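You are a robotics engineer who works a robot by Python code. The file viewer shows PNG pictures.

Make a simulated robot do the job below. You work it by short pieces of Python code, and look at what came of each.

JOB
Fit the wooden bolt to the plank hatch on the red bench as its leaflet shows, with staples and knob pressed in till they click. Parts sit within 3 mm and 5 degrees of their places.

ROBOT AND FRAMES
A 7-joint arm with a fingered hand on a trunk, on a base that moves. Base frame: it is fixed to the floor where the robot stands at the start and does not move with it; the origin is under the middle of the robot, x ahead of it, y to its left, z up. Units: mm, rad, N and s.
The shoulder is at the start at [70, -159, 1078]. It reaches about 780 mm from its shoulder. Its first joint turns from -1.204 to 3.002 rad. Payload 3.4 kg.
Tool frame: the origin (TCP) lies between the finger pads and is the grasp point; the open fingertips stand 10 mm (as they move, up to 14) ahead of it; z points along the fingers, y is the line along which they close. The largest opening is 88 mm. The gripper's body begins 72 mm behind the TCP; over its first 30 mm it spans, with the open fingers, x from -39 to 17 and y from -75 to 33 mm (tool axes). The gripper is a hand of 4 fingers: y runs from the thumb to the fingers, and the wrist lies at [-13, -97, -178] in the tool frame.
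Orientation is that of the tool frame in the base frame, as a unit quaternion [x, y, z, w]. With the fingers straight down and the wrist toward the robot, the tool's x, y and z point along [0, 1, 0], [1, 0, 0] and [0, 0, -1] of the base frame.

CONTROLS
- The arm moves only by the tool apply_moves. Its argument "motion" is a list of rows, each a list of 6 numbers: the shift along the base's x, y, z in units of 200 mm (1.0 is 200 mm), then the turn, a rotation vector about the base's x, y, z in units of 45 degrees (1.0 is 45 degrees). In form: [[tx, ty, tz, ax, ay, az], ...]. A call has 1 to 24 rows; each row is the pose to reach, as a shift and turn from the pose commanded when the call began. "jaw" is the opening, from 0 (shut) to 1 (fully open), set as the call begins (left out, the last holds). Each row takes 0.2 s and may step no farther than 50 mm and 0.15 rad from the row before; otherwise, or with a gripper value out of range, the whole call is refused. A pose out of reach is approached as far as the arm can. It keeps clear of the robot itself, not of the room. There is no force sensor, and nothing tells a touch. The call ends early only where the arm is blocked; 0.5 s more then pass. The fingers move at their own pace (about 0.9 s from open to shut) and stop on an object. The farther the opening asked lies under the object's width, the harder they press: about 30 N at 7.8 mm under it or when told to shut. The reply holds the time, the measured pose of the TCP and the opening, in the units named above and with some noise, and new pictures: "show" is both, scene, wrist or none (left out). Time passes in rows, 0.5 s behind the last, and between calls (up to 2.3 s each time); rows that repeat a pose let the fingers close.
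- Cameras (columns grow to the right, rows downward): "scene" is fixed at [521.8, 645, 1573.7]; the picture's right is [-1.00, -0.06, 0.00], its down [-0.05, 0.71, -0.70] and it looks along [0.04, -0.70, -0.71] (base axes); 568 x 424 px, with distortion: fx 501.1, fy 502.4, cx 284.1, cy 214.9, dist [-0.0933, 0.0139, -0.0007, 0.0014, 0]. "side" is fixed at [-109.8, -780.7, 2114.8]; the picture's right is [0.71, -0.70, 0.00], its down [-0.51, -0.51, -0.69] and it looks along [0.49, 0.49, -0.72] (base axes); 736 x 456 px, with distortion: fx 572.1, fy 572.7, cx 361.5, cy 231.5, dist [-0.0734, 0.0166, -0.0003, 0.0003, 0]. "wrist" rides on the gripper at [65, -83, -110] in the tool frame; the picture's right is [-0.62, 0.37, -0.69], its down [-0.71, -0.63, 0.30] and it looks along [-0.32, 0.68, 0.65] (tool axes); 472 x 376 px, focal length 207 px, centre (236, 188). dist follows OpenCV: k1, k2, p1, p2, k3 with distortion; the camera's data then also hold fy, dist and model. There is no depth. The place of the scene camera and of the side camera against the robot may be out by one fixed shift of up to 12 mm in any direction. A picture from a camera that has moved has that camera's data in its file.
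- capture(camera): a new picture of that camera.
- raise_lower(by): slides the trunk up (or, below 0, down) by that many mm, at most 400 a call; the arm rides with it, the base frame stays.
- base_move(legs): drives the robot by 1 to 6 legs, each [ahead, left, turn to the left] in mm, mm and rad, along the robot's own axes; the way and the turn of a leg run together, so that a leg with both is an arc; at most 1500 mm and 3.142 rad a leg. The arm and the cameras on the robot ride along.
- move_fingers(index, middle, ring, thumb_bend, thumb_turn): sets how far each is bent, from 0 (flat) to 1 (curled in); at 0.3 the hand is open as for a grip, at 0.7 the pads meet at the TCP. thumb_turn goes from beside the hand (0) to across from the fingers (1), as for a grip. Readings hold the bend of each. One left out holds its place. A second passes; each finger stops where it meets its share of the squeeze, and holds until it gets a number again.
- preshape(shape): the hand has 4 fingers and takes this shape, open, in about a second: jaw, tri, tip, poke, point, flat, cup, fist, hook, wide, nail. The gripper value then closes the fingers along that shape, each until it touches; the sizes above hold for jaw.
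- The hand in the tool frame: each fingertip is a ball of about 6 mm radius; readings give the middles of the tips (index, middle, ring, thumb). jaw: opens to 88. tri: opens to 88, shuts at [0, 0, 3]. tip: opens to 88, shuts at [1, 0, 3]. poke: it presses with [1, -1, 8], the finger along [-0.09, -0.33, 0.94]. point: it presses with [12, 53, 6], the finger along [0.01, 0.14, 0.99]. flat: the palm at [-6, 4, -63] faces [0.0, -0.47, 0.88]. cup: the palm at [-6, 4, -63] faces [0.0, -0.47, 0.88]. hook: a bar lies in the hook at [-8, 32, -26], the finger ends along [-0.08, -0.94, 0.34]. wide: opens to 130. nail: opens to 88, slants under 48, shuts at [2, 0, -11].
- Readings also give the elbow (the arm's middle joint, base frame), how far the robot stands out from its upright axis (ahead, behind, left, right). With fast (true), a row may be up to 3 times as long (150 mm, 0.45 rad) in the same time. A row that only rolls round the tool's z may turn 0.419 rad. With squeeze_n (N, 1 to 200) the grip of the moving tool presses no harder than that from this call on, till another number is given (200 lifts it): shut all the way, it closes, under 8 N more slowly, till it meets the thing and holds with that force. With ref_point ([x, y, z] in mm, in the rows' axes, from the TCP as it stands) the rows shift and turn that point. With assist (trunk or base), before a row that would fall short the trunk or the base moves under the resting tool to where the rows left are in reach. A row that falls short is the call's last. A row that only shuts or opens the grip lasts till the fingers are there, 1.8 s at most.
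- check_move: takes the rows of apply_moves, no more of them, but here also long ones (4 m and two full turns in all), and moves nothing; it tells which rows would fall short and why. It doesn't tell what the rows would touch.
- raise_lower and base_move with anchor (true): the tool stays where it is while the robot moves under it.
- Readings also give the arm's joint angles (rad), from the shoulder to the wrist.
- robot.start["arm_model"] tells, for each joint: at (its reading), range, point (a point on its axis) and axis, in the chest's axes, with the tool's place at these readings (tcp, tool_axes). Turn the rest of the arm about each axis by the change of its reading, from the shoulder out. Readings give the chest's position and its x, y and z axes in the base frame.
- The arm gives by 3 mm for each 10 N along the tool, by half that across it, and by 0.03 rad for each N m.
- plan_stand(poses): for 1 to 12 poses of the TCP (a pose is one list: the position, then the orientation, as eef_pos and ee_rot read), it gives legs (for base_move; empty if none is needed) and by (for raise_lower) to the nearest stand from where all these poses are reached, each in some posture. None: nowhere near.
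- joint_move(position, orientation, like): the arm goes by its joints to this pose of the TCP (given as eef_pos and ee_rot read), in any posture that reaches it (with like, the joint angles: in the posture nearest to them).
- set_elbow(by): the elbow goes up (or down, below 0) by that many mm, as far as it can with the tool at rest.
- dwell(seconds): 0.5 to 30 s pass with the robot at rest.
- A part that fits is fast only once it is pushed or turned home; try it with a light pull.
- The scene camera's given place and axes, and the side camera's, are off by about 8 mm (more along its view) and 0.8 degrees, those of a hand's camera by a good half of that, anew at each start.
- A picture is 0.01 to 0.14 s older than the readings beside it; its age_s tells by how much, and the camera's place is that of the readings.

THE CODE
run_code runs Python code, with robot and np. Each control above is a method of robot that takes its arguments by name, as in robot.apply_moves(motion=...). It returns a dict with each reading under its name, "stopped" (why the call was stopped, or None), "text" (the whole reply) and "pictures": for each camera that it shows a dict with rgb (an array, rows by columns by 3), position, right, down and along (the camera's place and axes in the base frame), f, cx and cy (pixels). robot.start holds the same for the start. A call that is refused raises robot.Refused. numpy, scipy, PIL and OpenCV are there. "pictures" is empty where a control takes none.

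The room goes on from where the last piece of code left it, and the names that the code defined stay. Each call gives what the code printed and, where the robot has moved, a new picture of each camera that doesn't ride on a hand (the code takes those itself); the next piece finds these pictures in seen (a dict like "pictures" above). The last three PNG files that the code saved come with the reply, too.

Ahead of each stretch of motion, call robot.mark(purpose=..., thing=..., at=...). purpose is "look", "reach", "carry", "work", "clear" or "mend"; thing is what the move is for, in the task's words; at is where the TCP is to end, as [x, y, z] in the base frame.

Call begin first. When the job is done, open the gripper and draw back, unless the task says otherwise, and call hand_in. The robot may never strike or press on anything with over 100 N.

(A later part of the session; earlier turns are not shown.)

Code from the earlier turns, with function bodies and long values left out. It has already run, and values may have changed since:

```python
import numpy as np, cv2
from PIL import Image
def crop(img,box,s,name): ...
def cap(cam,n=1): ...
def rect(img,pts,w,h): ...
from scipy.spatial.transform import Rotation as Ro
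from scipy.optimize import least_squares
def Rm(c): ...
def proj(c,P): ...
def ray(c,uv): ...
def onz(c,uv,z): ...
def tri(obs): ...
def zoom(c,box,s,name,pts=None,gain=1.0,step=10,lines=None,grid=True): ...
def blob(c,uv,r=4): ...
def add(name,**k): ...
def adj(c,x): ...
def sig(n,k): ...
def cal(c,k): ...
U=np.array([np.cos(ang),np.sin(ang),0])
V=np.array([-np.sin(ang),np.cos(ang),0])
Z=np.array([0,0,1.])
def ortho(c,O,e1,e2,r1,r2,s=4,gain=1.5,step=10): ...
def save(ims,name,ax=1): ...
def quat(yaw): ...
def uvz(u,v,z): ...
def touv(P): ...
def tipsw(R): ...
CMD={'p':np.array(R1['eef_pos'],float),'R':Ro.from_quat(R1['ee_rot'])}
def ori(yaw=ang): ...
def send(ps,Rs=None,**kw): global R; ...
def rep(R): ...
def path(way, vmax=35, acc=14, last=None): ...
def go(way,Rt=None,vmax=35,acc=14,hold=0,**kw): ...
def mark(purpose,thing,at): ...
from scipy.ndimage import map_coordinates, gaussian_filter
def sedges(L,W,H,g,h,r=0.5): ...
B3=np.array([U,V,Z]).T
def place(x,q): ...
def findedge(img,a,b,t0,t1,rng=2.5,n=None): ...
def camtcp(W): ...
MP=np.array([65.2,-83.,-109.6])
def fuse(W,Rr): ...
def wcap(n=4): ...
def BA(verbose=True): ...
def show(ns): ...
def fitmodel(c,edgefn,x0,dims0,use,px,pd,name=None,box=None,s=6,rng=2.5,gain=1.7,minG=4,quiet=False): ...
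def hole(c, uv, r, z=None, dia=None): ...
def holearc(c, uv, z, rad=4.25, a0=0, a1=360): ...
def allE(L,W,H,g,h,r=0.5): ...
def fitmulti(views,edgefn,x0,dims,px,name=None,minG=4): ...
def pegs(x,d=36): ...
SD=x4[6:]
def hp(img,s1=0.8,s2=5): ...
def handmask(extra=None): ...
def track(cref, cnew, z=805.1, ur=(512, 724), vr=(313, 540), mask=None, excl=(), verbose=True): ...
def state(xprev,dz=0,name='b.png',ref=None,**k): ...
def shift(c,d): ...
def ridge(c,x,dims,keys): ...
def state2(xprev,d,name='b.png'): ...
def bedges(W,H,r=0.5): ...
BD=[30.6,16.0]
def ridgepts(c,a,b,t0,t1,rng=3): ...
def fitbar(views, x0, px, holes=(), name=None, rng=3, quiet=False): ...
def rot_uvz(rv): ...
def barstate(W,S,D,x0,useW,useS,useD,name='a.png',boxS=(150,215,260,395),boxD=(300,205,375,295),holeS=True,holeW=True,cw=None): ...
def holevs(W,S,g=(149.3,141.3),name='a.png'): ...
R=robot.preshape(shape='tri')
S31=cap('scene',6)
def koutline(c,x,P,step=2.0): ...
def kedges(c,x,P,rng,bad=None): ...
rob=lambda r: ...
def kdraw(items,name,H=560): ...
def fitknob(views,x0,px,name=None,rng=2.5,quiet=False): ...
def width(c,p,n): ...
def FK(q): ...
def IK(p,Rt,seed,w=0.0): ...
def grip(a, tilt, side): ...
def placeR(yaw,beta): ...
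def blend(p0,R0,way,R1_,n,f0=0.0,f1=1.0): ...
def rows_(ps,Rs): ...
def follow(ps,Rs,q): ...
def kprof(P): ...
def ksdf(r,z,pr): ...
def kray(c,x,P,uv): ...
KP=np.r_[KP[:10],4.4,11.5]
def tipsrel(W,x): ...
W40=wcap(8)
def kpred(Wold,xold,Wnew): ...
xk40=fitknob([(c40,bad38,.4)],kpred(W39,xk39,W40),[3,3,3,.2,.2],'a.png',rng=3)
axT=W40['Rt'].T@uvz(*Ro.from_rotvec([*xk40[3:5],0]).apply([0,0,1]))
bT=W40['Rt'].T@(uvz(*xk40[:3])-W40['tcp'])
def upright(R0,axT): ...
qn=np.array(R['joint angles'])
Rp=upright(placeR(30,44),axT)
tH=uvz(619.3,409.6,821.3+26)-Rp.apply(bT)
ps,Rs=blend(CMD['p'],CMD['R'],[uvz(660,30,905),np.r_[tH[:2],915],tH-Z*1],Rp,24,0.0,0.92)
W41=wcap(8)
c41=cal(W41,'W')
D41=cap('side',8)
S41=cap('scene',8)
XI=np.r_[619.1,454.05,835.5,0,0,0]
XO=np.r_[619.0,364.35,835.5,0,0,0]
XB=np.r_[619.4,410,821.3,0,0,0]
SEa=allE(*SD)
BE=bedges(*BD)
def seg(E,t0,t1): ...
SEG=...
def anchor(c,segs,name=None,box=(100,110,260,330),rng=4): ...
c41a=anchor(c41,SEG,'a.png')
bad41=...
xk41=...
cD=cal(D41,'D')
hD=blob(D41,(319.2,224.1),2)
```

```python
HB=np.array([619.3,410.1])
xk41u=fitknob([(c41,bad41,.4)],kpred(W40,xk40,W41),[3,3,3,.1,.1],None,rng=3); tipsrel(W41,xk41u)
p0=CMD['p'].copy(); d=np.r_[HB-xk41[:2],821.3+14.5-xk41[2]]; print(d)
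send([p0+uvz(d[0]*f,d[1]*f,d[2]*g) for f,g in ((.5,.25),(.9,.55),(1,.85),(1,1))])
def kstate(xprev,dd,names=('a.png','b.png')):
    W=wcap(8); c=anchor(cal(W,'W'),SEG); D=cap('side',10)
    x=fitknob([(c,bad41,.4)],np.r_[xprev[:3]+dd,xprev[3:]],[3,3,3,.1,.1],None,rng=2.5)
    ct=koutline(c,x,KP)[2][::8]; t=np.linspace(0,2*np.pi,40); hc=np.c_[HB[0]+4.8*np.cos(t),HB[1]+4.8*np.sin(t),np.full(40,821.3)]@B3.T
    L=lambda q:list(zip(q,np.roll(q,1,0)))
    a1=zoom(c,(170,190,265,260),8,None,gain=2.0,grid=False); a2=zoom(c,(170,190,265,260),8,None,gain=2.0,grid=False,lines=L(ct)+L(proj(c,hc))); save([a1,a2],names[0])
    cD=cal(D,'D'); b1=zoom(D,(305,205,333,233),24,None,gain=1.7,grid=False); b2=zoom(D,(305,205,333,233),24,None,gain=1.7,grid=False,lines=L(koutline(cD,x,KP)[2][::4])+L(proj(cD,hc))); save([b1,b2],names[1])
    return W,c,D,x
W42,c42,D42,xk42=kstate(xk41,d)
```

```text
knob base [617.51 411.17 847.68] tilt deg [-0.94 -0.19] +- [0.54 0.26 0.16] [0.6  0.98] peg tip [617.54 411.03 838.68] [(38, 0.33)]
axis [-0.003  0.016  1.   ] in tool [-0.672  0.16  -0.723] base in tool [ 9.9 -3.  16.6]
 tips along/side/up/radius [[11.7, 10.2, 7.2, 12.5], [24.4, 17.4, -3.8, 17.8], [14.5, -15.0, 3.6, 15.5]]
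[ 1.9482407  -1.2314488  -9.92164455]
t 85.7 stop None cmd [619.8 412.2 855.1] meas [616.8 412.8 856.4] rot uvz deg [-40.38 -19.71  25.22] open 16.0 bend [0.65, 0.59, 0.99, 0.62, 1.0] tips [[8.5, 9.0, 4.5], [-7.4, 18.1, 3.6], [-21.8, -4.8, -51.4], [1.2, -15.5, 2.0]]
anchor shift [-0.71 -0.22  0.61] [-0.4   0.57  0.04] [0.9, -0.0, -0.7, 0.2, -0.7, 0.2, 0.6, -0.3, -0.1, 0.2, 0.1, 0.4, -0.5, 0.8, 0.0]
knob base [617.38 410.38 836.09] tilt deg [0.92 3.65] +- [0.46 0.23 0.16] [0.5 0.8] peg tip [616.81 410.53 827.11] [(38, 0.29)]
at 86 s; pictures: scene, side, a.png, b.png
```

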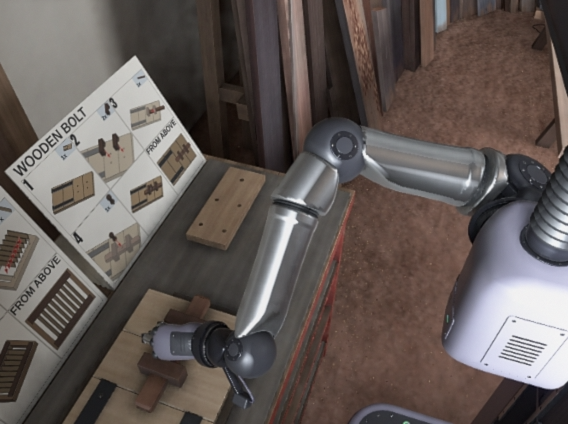

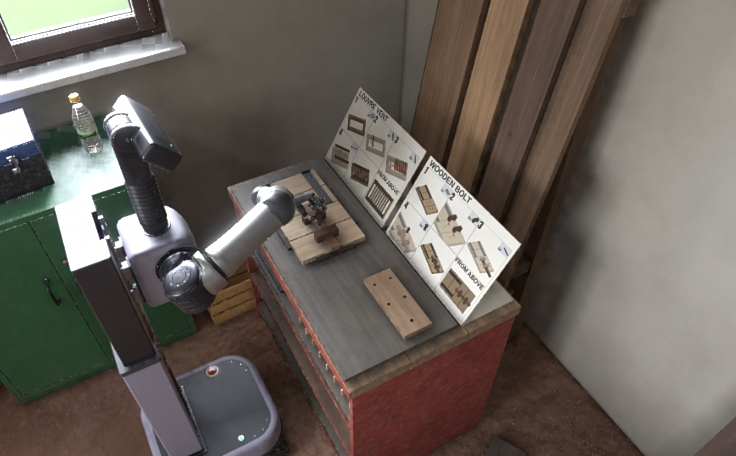

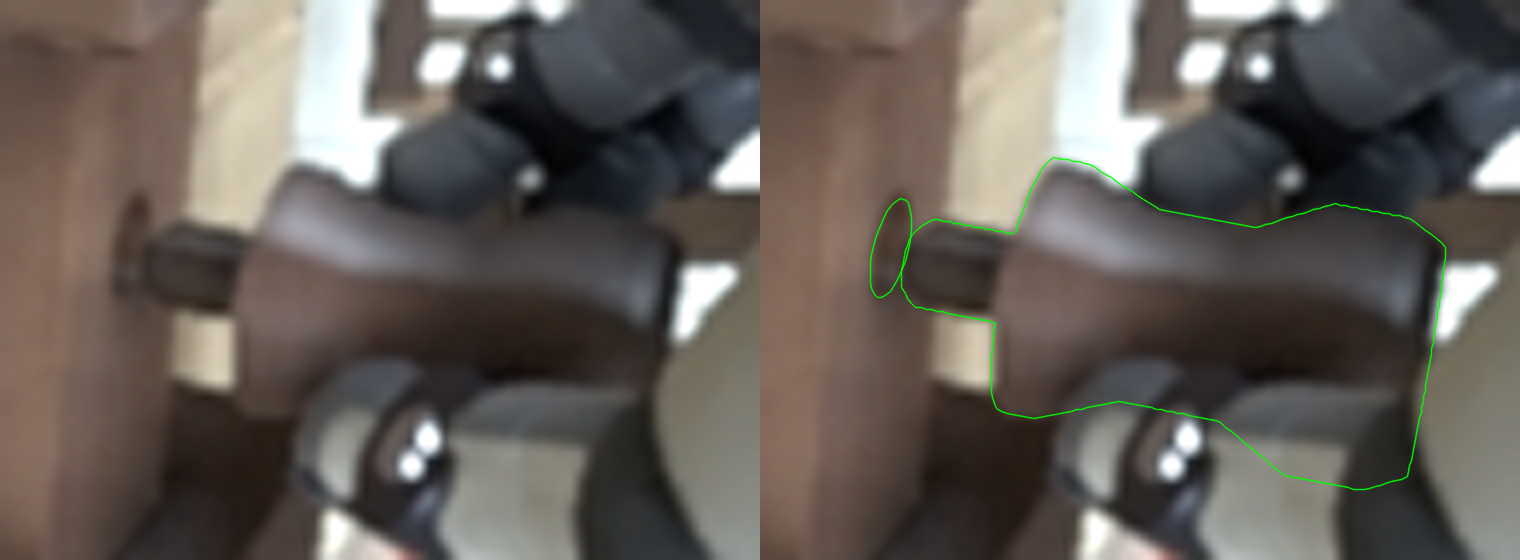

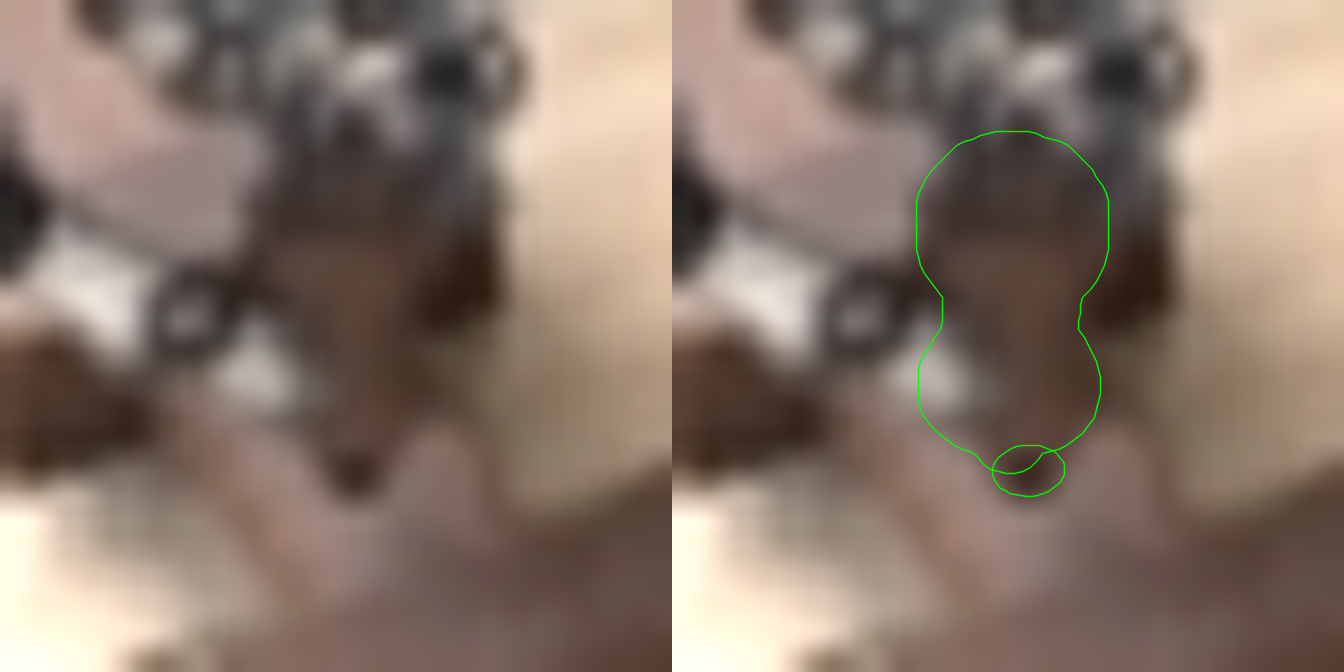

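```python
p0=CMD['p'].copy()
send([p0+uvz(*w) for w in ((0.7,0.15,-1),(1.1,0.2,-2.5),(1.1,0.2,-4),(1.1,0.2,-5.5),(1.1,0.2,-7),(1.1,0.2,-8.5))])
W43,c43,D43,xk43=kstate(np.r_[618.3,410.1,836.1,0,0.01],np.array([1,0.2,-8.3]))
print(touv(c43['position']-c42['position']))
```

```text
t 87.2 stop None cmd [620.9 412.4 846.6] meas [620.  413.4 847.5] rot uvz deg [-40.41 -19.78  25.12] open 16.0 bend [0.65, 0.59, 0.99, 0.62, 1.0] tips [[8.5, 9.0, 4.5], [-7.4, 18.1, 3.6], [-21.8, -4.8, -51.4], [1.2, -15.5, 2.0]]
anchor shift [-0.73 -0.69 -0.18] [-0.15  0.53  0.17] [0.8, -0.3, -0.0, 0.8, -1.1, -0.2, 0.5, -1.0, -0.1, 0.6, 1.3, -0.1, -0.8, 0.5, -0.2]
knob base [622.11 408.56 827.18] tilt deg [-1.67 -0.95] +- [0.59 0.29 0.16] [0.53 0.85] peg tip [622.26 408.3  818.19] [(28, 0.42)]
[ 2.00327919  0.58856434 -9.4197664 ]
at 87 s; pictures: scene, side, a.png, b.png
```

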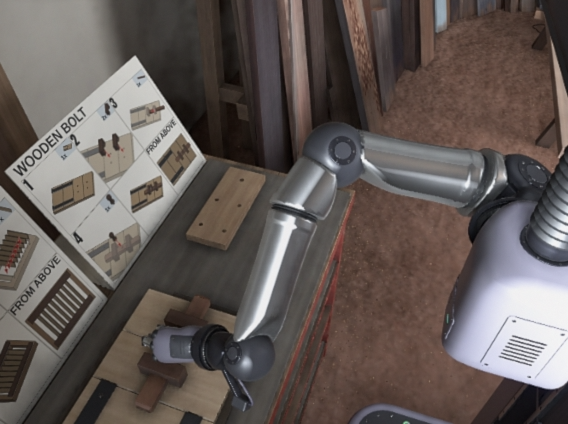

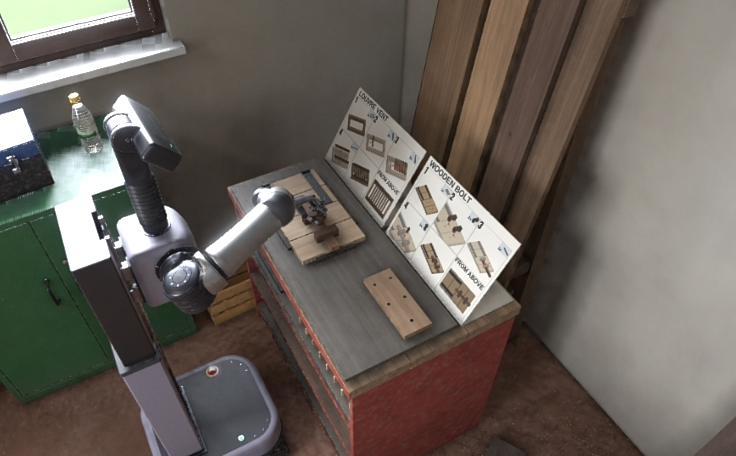

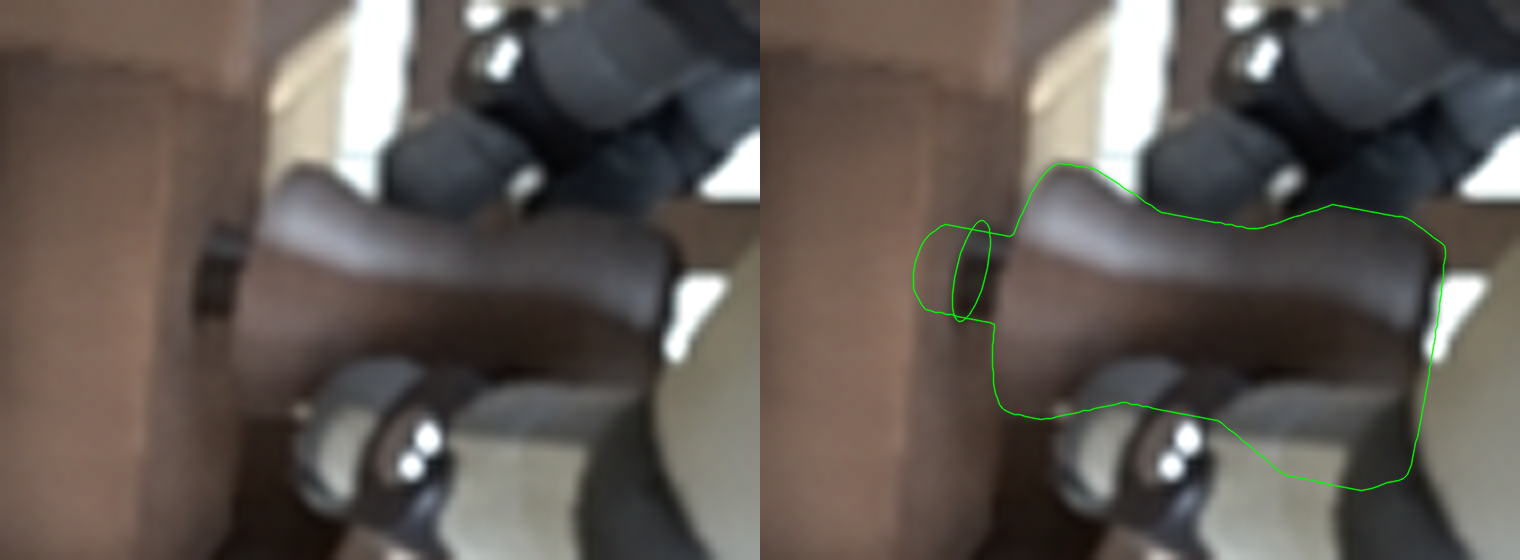

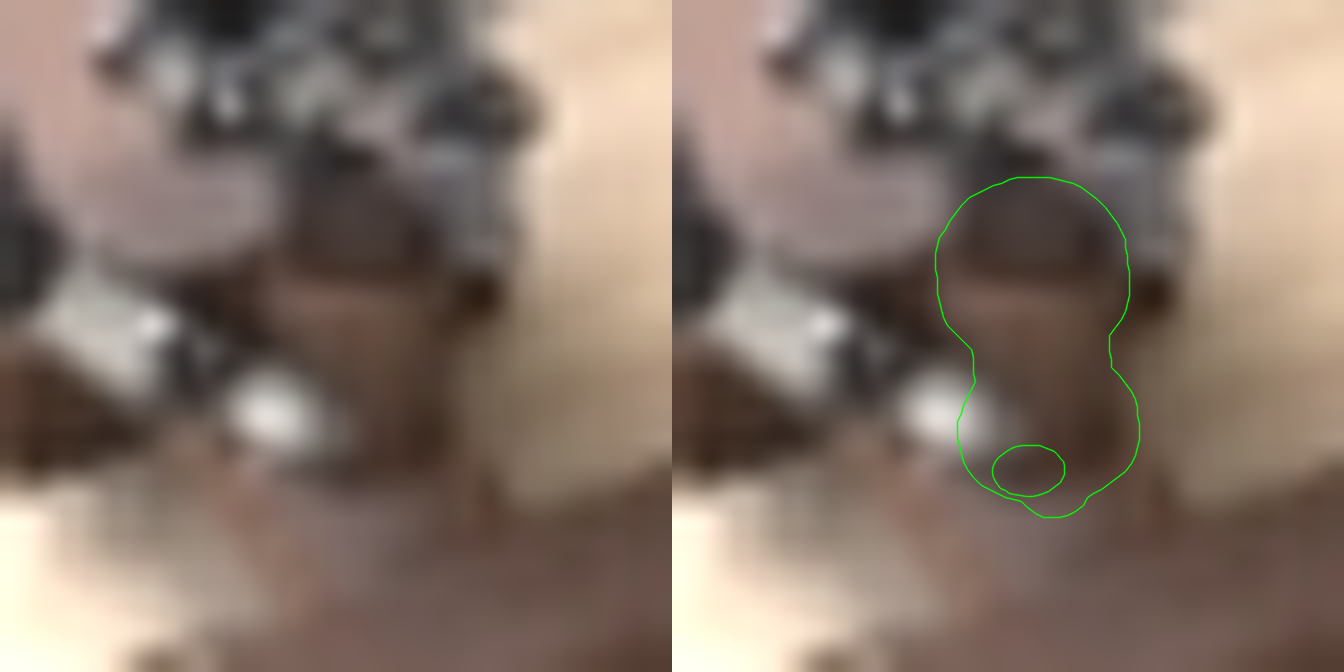

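```python
p0=CMD['p'].copy()
send([p0+uvz(*w) for w in ((-0.3,-0.4,-1.5),(-0.6,-0.8,-3),(-0.6,-0.9,-4.5),(-0.6,-0.9,-6))])
W44,c44,D44,xk44=kstate(np.r_[619.5,410.1,827,0,0.0],np.array([0,-0.7,-5]))
print(touv(c44['position']-c43['position']))
```

```text
t 88.3 stop None cmd [620.3 411.5 840.6] meas [619.  413.6 843.4] rot uvz deg [-40.44 -19.8   25.21] open 16.2 bend [0.65, 0.59, 0.99, 0.62, 1.0] tips [[8.5, 9.0, 4.5], [-7.4, 18.1, 3.6], [-21.8, -4.8, -51.4], [1.2, -15.5, 2.0]]
anchor shift [-0.26 -1.14 -2.6 ] [-0.01 -0.28  0.06] [0.5, -0.1, -0.4, -0.1, -0.0, 0.1, 0.5, -0.1, -0.1, 0.3, None, 0.5, -0.6, 0.7, -0.3]
knob base [618.96 409.35 821.7 ] tilt deg [-2.87 -5.61] +- [1.42 0.66 0.18] [1.17 1.61] peg tip [619.84 408.9  812.75] [(18, 0.37)]
[-0.5253085  -1.2249385  -7.67798428]
at 88 s; pictures: scene, side, a.png, b.png
```

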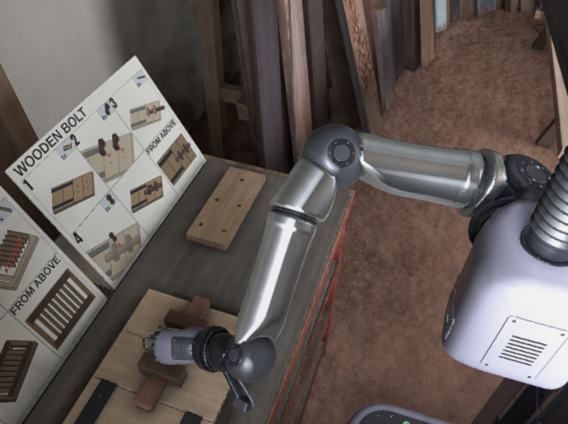

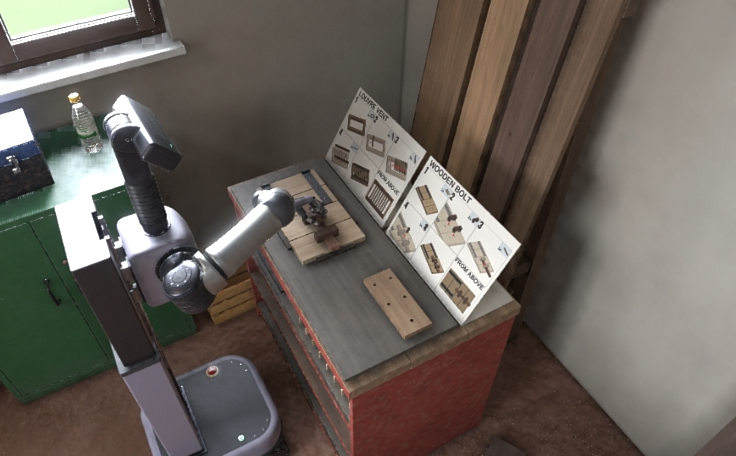

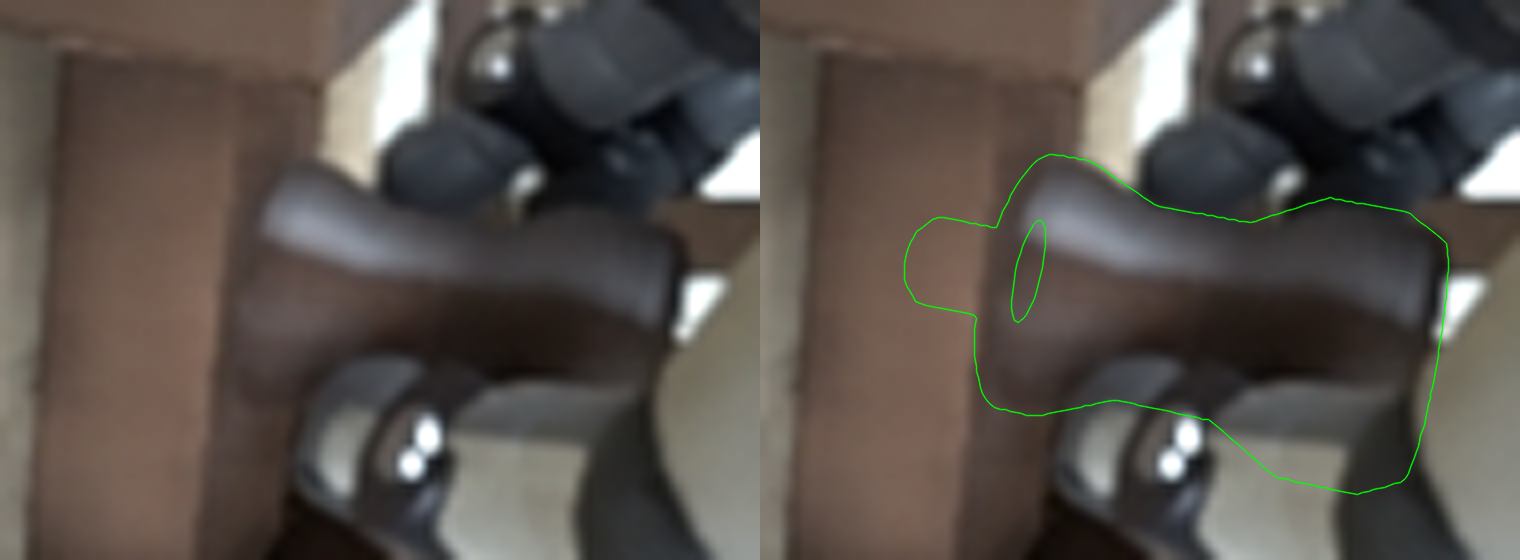

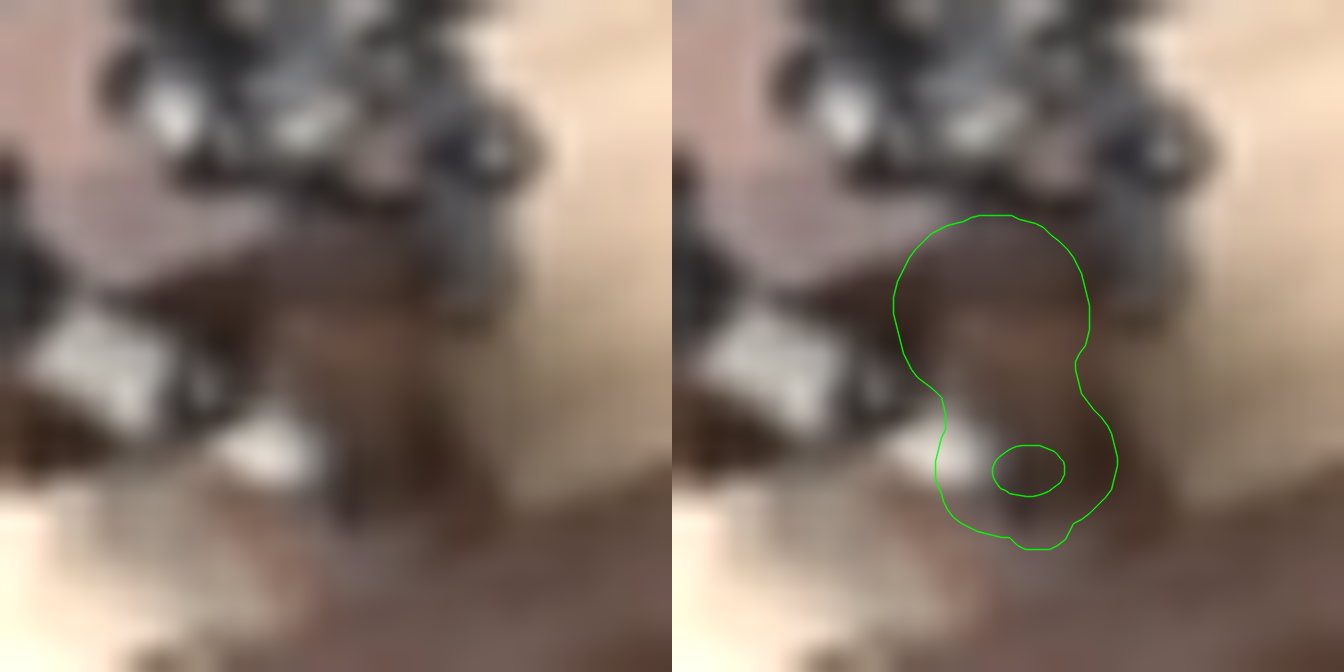

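```python
def edgeu(W,u0,vs,rng=3):
    img=W['rgb'].astype(float); s=np.arange(u0-rng-1,u0+rng+1.01,.1); out=[]
    for v in vs:
        pr=np.stack([map_coordinates(img[...,ch],[np.full(len(s),v),s],order=3,prefilter=False) for ch in range(3)],1); g=np.linalg.norm(pr[20:]-pr[:-20],axis=1); out.append(s[10+np.argmax(g)])
    return float(np.mean(out))
def gap(W,g=(255,176.3,210.3)):
    t=edgeu(W,g[0],[225.5,226,226.5,227]); b=edgeu(W,g[1],np.arange(205,225,1.)); f=edgeu(W,g[2],np.arange(203,209,1.))
    print('knob top px',round(t,2),'bar foot px',round(b,2),'bar far edge px',round(f,2),'top-foot',round(t-b,2),'top-far',round(t-f,2)); return t,b,f
g44=gap(W44)
mark('work','knob',uvz(619.3,412.5,841))
pS=CMD['p'].copy()
send([pS-Z*d for d in (1.5,3,4.5,6)])
W45=wcap(8); g45=gap(W45,np.array(g44)+[1,2,2])
a1=zoom(W44,(160,180,275,265),6,None,gain=2.2,grid=False); a2=zoom(W45,(160,180,275,265),6,None,gain=2.2,grid=False); save([a1,a2],'a.png')
```

```text
knob top px 255.12 bar foot px 175.38 bar far edge px 210.13 top-foot 79.74 top-far 44.99
t 89.7 stop None cmd [620.3 411.5 834.6] meas [617.6 413.8 837.7] rot uvz deg [-40.35 -19.87  25.22] open 15.8 bend [0.66, 0.61, 1.0, 0.63, 1.0] tips [[6.5, 10.4, 4.0], [-8.3, 16.0, 2.0], [-20.7, -3.1, -55.0], [-1.1, -15.5, 2.3]]
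knob top px 259.07 bar foot px 175.54 bar far edge px 215.13 top-foot 83.53 top-far 43.94
at 90 s; pictures: scene, side, a.png
```

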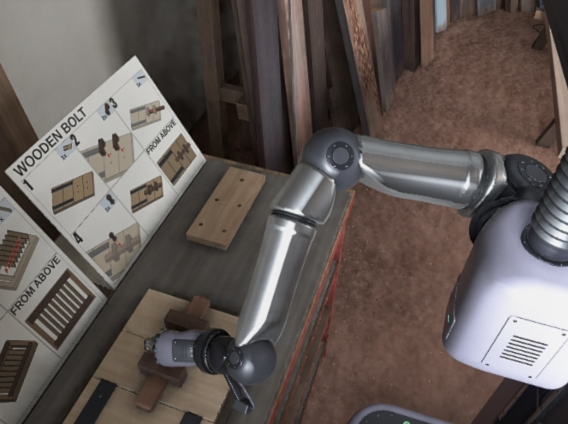

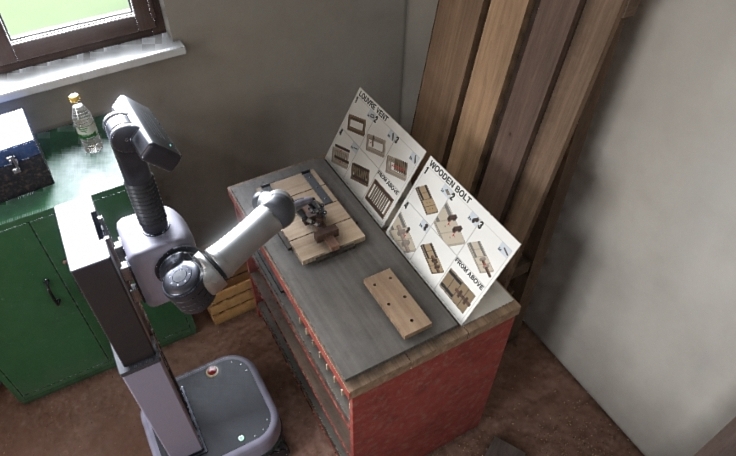

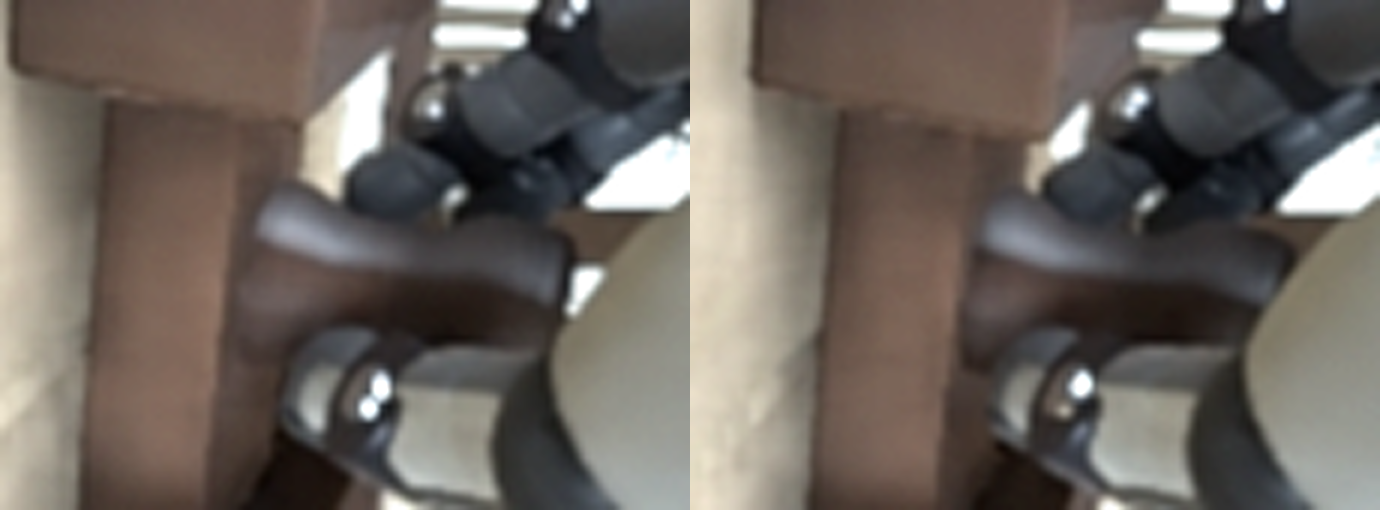

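```python
ims=[]
for W in (W43,W44,W45):
    c=anchor(cal(W,'W'),SEG); K0=uvz(619.3,409.7,821.3); d=K0-c['position']; d[2]=0; d/=np.linalg.norm(d); e=np.cross(d,Z)
    ims.append(ortho(c,K0,e,Z,(-22,22),(-25,45),11,gain=2.4,step=5))
save(ims,'a.png')
```

```text
anchor shift [-0.73 -0.69 -0.18] [-0.15  0.53  0.17] [0.8, -0.3, -0.0, 0.8, -1.1, -0.2, 0.5, -1.0, -0.1, 0.6, 1.3, -0.1, -0.8, 0.5, -0.2]
anchor shift [-0.26 -1.14 -2.6 ] [-0.01 -0.28  0.06] [0.5, -0.1, -0.4, -0.1, -0.0, 0.1, 0.5, -0.1, -0.1, 0.3, None, 0.5, -0.6, 0.7, -0.3]
anchor shift [-0.13  0.17 -2.42] [ 0.26 -0.15  0.15] [0.6, -0.1, -0.1, -0.1, -0.1, -0.5, 0.4, 0.0, -0.0, 0.2, None, 0.3, -0.6, 0.6, -0.4]
at 90 s; pictures: a.png
```

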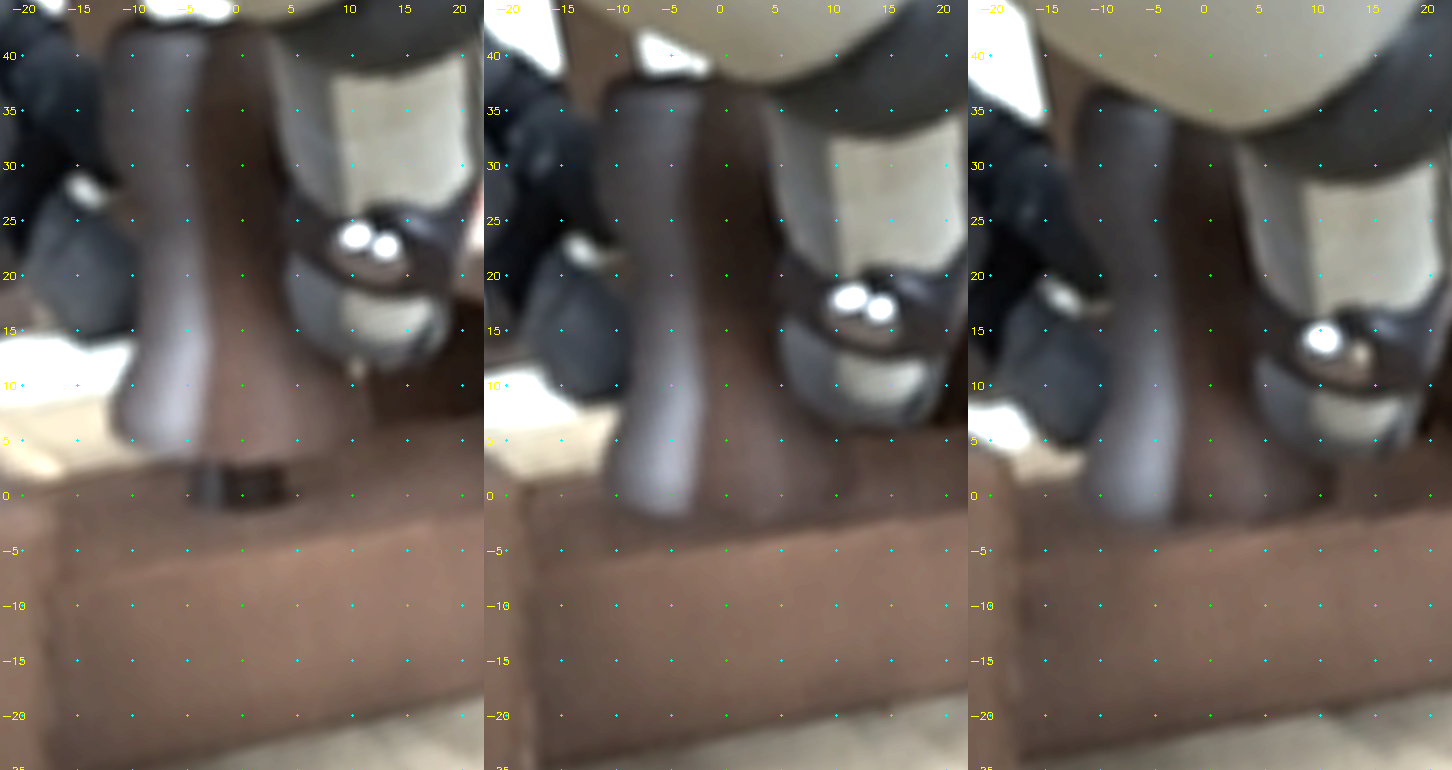

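```python
p0=CMD['p'].copy()
send([p0,p0-Z*0.5,p0-Z*2,p0-Z*3.5,p0-Z*5],jaw=0.0,squeeze_n=14)
W46=wcap(8)
def kview(Ws,name='a.png'):
    ims=[]
    for W in Ws:
        c=anchor(cal(W,'W'),SEG); K0=uvz(619.3,409.7,821.3); d=K0-c['position']; d[2]=0; d/=np.linalg.norm(d); e=np.cross(d,Z)
        print(' cam',touv(c['position']).round(1)); ims.append(ortho(c,K0,e,Z,(-22,22),(-25,45),11,gain=2.4,step=5))
    save(ims,name)
kview([W45,W46])
```

```text
t 91.0 stop None cmd [620.3 411.5 829.6] meas [617.1 414.9 837. ] rot uvz deg [-40.45 -20.22  24.87] open 13.8 bend [0.67, 0.65, 1.0, 0.62, 1.0] tips [[8.5, 8.9, 3.9], [-8.3, 13.0, 1.9], [-20.7, -3.1, -55.0], [-2.0, -13.8, 2.2]]
anchor shift [-0.13  0.17 -2.42] [ 0.26 -0.15  0.15] [0.6, -0.1, -0.1, -0.1, -0.1, -0.5, 0.4, 0.0, -0.0, 0.2, None, 0.3, -0.6, 0.6, -0.4]
 cam [478.3 477.7 856.2]
anchor shift [ 0.25 -0.16 -2.98] [ 0.28 -0.37  0.1 ] [0.4, -0.0, 0.5, 0.1, 0.0, -0.1, 0.3, 0.0, -0.0, 0.2, 1.6, -0.3, -0.6, 0.4, -0.4]
 cam [478.4 478.6 853.5]
at 91 s; pictures: scene, side, a.png
```

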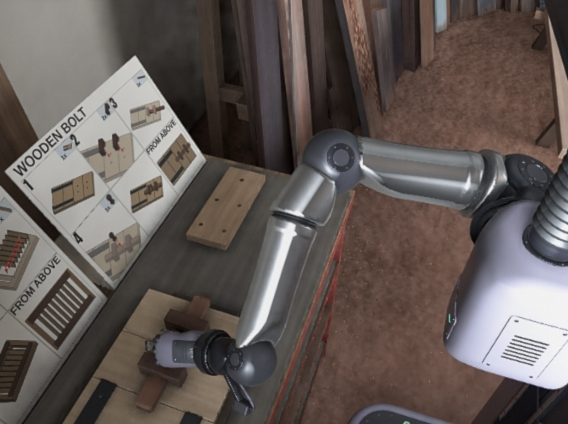

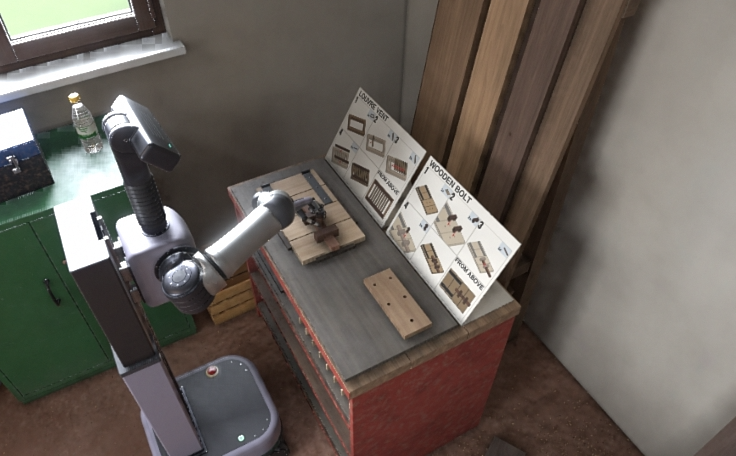

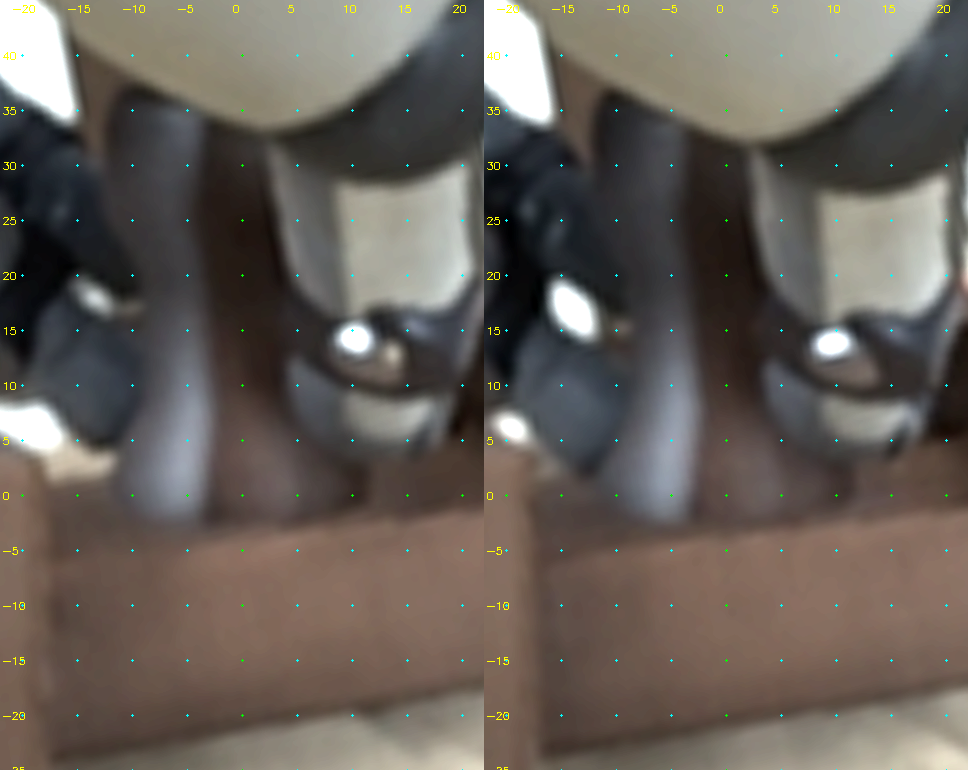

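```python
p0=CMD['p'].copy()
send([p0+Z*d for d in (3.5,7,10,12.5,14)])
W47=wcap(8)
kview([W46,W47])
```

```text
t 92.4 stop None cmd [620.3 411.5 843.6] meas [619.6 413.1 842.5] rot uvz deg [-40.29 -19.43  25.38] open 13.3 bend [0.67, 0.64, 1.0, 0.62, 1.0] tips [[6.2, 9.2, 4.4], [-8.3, 13.4, 1.6], [-20.7, -3.1, -55.0], [2.2, -15.4, 1.5]]
anchor shift [ 0.25 -0.16 -2.98] [ 0.28 -0.37  0.1 ] [0.4, -0.0, 0.5, 0.1, 0.0, -0.1, 0.3, 0.0, -0.0, 0.2, 1.6, -0.3, -0.6, 0.4, -0.4]
 cam [478.4 478.6 853.5]
anchor shift [-1.29 -1.46 -1.59] [-0.21  0.25  0.33] [-0.2, -0.2, -0.3, -0.8, -0.1, 0.1, 0.1, -1.0, -0.2, 0.5, 0.9, 0.3, 0.1, 1.0, -0.1]
 cam [478.7 475.2 862. ]
at 92 s; pictures: scene, side, a.png
```

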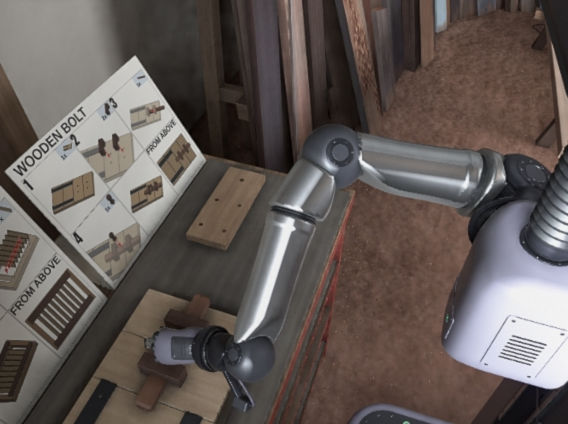

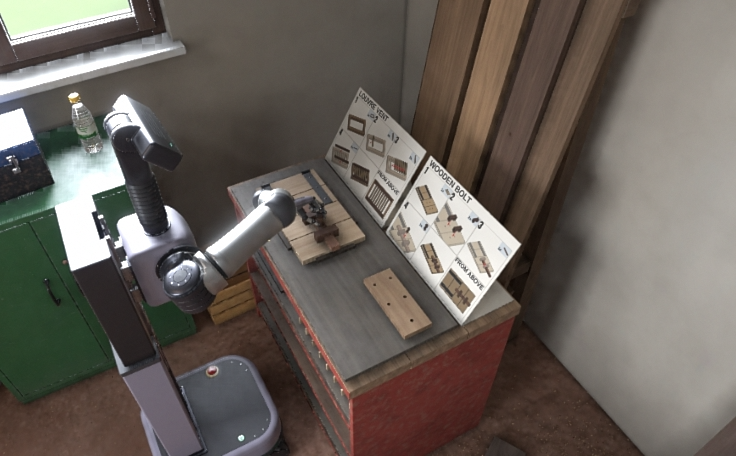

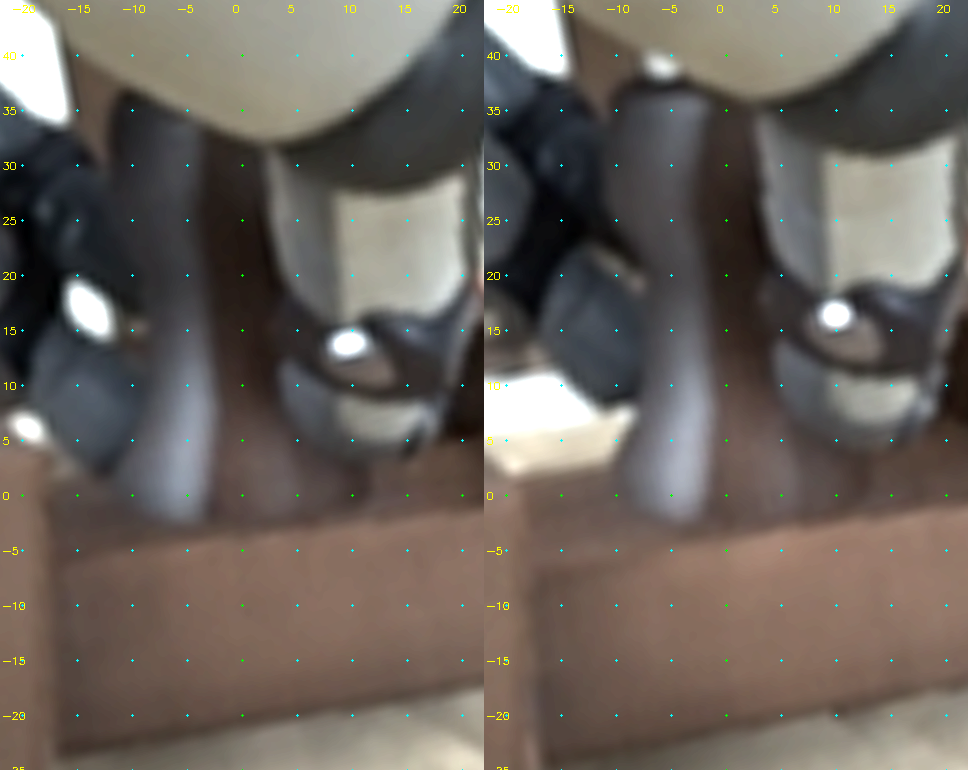

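```python
import inspect
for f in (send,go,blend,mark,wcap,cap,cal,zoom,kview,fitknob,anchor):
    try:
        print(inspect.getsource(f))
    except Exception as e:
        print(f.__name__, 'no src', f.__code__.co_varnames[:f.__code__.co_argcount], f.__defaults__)
print(touv(CMD['p']), CMD['R'])
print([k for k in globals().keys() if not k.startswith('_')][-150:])
```

```text
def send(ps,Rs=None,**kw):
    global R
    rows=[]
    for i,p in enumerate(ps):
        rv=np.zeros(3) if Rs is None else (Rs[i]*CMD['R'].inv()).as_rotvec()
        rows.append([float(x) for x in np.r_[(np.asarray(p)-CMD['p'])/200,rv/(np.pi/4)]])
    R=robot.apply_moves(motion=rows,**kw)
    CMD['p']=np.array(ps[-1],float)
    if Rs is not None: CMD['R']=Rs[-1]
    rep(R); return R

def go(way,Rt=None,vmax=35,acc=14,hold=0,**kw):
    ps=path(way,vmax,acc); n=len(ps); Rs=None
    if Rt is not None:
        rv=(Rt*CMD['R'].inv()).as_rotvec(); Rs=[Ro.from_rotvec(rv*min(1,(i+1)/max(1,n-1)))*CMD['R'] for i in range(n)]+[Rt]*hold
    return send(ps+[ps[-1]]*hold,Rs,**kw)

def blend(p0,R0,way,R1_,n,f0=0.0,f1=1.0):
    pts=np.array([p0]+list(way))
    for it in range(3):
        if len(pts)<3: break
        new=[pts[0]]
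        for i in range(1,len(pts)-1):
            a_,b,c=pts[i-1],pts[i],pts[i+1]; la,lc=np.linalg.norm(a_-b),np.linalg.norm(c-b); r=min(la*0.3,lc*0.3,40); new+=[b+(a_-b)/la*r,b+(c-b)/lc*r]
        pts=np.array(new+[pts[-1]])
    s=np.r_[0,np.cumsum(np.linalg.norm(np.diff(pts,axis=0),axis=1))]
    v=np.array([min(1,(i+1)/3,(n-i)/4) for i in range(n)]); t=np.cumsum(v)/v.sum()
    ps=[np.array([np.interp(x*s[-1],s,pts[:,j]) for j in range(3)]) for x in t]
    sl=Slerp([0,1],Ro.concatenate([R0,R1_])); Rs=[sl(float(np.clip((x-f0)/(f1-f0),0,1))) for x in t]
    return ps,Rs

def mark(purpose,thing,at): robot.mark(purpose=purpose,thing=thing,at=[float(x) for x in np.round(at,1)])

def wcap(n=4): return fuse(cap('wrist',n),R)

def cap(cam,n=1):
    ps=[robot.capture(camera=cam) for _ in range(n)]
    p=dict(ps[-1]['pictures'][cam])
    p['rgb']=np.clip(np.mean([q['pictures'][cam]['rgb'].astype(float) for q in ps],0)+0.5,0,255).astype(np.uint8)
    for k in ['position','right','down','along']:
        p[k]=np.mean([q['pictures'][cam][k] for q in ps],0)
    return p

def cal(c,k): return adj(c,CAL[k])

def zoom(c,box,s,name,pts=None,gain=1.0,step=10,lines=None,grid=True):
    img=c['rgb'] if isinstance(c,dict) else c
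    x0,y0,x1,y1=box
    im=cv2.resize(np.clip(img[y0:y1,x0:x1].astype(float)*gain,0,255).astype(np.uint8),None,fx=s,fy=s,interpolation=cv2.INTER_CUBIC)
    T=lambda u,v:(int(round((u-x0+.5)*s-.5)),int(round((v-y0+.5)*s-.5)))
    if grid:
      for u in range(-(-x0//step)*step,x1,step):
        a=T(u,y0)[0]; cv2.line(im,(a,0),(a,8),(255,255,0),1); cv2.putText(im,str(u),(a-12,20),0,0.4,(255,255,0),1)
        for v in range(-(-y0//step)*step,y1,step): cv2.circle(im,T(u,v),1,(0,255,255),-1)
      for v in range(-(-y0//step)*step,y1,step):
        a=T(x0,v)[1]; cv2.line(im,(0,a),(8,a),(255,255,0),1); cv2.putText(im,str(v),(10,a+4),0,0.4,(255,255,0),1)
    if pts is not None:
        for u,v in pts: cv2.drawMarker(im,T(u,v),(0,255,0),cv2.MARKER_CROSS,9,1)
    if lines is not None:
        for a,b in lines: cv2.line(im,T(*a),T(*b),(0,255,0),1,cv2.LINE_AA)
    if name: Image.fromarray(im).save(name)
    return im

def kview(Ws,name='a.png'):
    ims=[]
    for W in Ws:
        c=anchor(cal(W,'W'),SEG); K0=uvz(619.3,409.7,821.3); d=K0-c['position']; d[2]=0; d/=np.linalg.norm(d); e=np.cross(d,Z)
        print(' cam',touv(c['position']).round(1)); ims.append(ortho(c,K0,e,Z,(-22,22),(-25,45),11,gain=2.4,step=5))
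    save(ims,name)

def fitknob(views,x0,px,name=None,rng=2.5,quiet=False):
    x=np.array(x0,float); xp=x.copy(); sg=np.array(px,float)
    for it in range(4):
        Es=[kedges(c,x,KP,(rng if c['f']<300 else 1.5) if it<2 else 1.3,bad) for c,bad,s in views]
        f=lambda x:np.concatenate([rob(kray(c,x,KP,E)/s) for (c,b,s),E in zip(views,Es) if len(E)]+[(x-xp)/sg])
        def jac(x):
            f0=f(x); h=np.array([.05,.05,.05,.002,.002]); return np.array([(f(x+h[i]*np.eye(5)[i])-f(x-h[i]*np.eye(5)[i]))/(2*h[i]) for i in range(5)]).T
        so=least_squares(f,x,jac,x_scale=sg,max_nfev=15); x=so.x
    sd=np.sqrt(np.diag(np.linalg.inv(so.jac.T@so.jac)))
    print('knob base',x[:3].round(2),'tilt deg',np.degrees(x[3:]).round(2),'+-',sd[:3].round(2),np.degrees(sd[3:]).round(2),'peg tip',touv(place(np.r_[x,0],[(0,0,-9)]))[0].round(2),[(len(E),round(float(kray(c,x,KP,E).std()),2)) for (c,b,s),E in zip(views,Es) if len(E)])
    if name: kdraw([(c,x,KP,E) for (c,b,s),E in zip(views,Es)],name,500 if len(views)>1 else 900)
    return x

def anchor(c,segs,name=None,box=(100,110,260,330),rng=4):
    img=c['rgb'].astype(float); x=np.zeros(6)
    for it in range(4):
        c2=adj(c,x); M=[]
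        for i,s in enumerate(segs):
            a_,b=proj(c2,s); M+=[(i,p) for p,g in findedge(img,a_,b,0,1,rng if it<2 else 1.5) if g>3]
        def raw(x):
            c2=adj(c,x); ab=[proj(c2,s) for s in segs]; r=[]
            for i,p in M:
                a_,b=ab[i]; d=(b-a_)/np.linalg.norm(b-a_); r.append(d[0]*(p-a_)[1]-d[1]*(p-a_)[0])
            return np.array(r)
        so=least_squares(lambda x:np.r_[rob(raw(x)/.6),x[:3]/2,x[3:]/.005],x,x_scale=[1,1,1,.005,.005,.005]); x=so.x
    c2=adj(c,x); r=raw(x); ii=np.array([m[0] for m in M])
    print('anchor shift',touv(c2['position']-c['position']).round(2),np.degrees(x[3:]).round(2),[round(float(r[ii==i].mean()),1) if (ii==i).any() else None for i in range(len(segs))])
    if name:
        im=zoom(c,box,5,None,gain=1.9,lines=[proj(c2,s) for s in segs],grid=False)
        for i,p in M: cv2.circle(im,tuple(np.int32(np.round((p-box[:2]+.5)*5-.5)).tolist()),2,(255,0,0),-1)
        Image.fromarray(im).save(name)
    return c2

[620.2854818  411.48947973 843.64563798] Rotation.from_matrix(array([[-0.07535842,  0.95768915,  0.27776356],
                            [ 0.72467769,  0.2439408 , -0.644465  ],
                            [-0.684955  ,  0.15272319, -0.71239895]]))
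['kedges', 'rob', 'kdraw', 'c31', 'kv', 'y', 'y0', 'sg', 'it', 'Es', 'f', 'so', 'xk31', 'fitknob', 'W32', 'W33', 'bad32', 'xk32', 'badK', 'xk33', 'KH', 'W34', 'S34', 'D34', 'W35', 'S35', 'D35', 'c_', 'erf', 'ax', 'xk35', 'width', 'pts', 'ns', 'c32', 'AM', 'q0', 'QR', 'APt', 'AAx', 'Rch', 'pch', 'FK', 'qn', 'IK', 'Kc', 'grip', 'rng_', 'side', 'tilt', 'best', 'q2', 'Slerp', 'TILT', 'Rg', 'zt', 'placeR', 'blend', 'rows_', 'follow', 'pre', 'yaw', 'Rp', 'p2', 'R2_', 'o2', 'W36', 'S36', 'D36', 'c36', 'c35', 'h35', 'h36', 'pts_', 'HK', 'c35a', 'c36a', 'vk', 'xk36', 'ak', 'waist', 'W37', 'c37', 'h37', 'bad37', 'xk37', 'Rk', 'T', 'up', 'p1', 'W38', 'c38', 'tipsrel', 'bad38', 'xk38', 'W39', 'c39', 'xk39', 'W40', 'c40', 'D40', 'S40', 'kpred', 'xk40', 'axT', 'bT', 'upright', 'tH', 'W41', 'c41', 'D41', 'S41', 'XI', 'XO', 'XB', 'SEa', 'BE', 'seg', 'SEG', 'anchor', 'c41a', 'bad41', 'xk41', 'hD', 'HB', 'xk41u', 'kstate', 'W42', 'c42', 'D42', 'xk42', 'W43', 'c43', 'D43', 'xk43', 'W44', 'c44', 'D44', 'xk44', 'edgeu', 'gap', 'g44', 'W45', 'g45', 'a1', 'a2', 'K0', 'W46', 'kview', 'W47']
at 92 s; pictures: none, as the robot has not moved
```

```python
W48=wcap(6); S48=cap('scene',6); D48=cap('side',6)
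kview([W45,W46,W48],'a.png')
a=zoom(W48,(120,100,340,320),4,None,gain=2.0,grid=False); Image.fromarray(a).save('b.png')
a=zoom(S48,(120,280,240,424),6,None,gain=1.3,grid=False); b=zoom(D48,(290,185,355,255),12,None,gain=1.3,grid=False)
save([a,b],'c.png')
print(R['text'])
```

```text
anchor shift [-0.13  0.17 -2.42] [ 0.26 -0.15  0.15] [0.6, -0.1, -0.1, -0.1, -0.1, -0.5, 0.4, 0.0, -0.0, 0.2, None, 0.3, -0.6, 0.6, -0.4]
 cam [478.3 477.7 856.2]
anchor shift [ 0.25 -0.16 -2.98] [ 0.28 -0.37  0.1 ] [0.4, -0.0, 0.5, 0.1, 0.0, -0.1, 0.3, 0.0, -0.0, 0.2, 1.6, -0.3, -0.6, 0.4, -0.4]
 cam [478.4 478.6 853.5]
anchor shift [-1.13 -1.35 -1.61] [-0.17  0.27  0.34] [-0.1, -0.3, -0.3, -0.8, -0.1, -0.0, 0.1, -0.9, -0.3, 0.5, 0.9, 0.6, 0.0, 1.0, -0.0]
 cam [478.8 475.3 862. ]
Traceback (most recent call last):
  File "code83", line 5, in <module>
    save([a,b],'c.png')
    ~~~~^^^^^^^^^^^^^^^
  File "code9", line 16, in save
    def save(ims,name,ax=1): Image.fromarray(np.concatenate(ims,ax)).save(name)
                                             ~~~~~~~~~~~~~~^^^^^^^^
ValueError: all the input array dimensions except for the concatenation axis must match exactly, but along dimension 0, the array at index 0 has size 864 and the array at index 1 has size 840
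at 92 s; pictures: a.png, b.png
```

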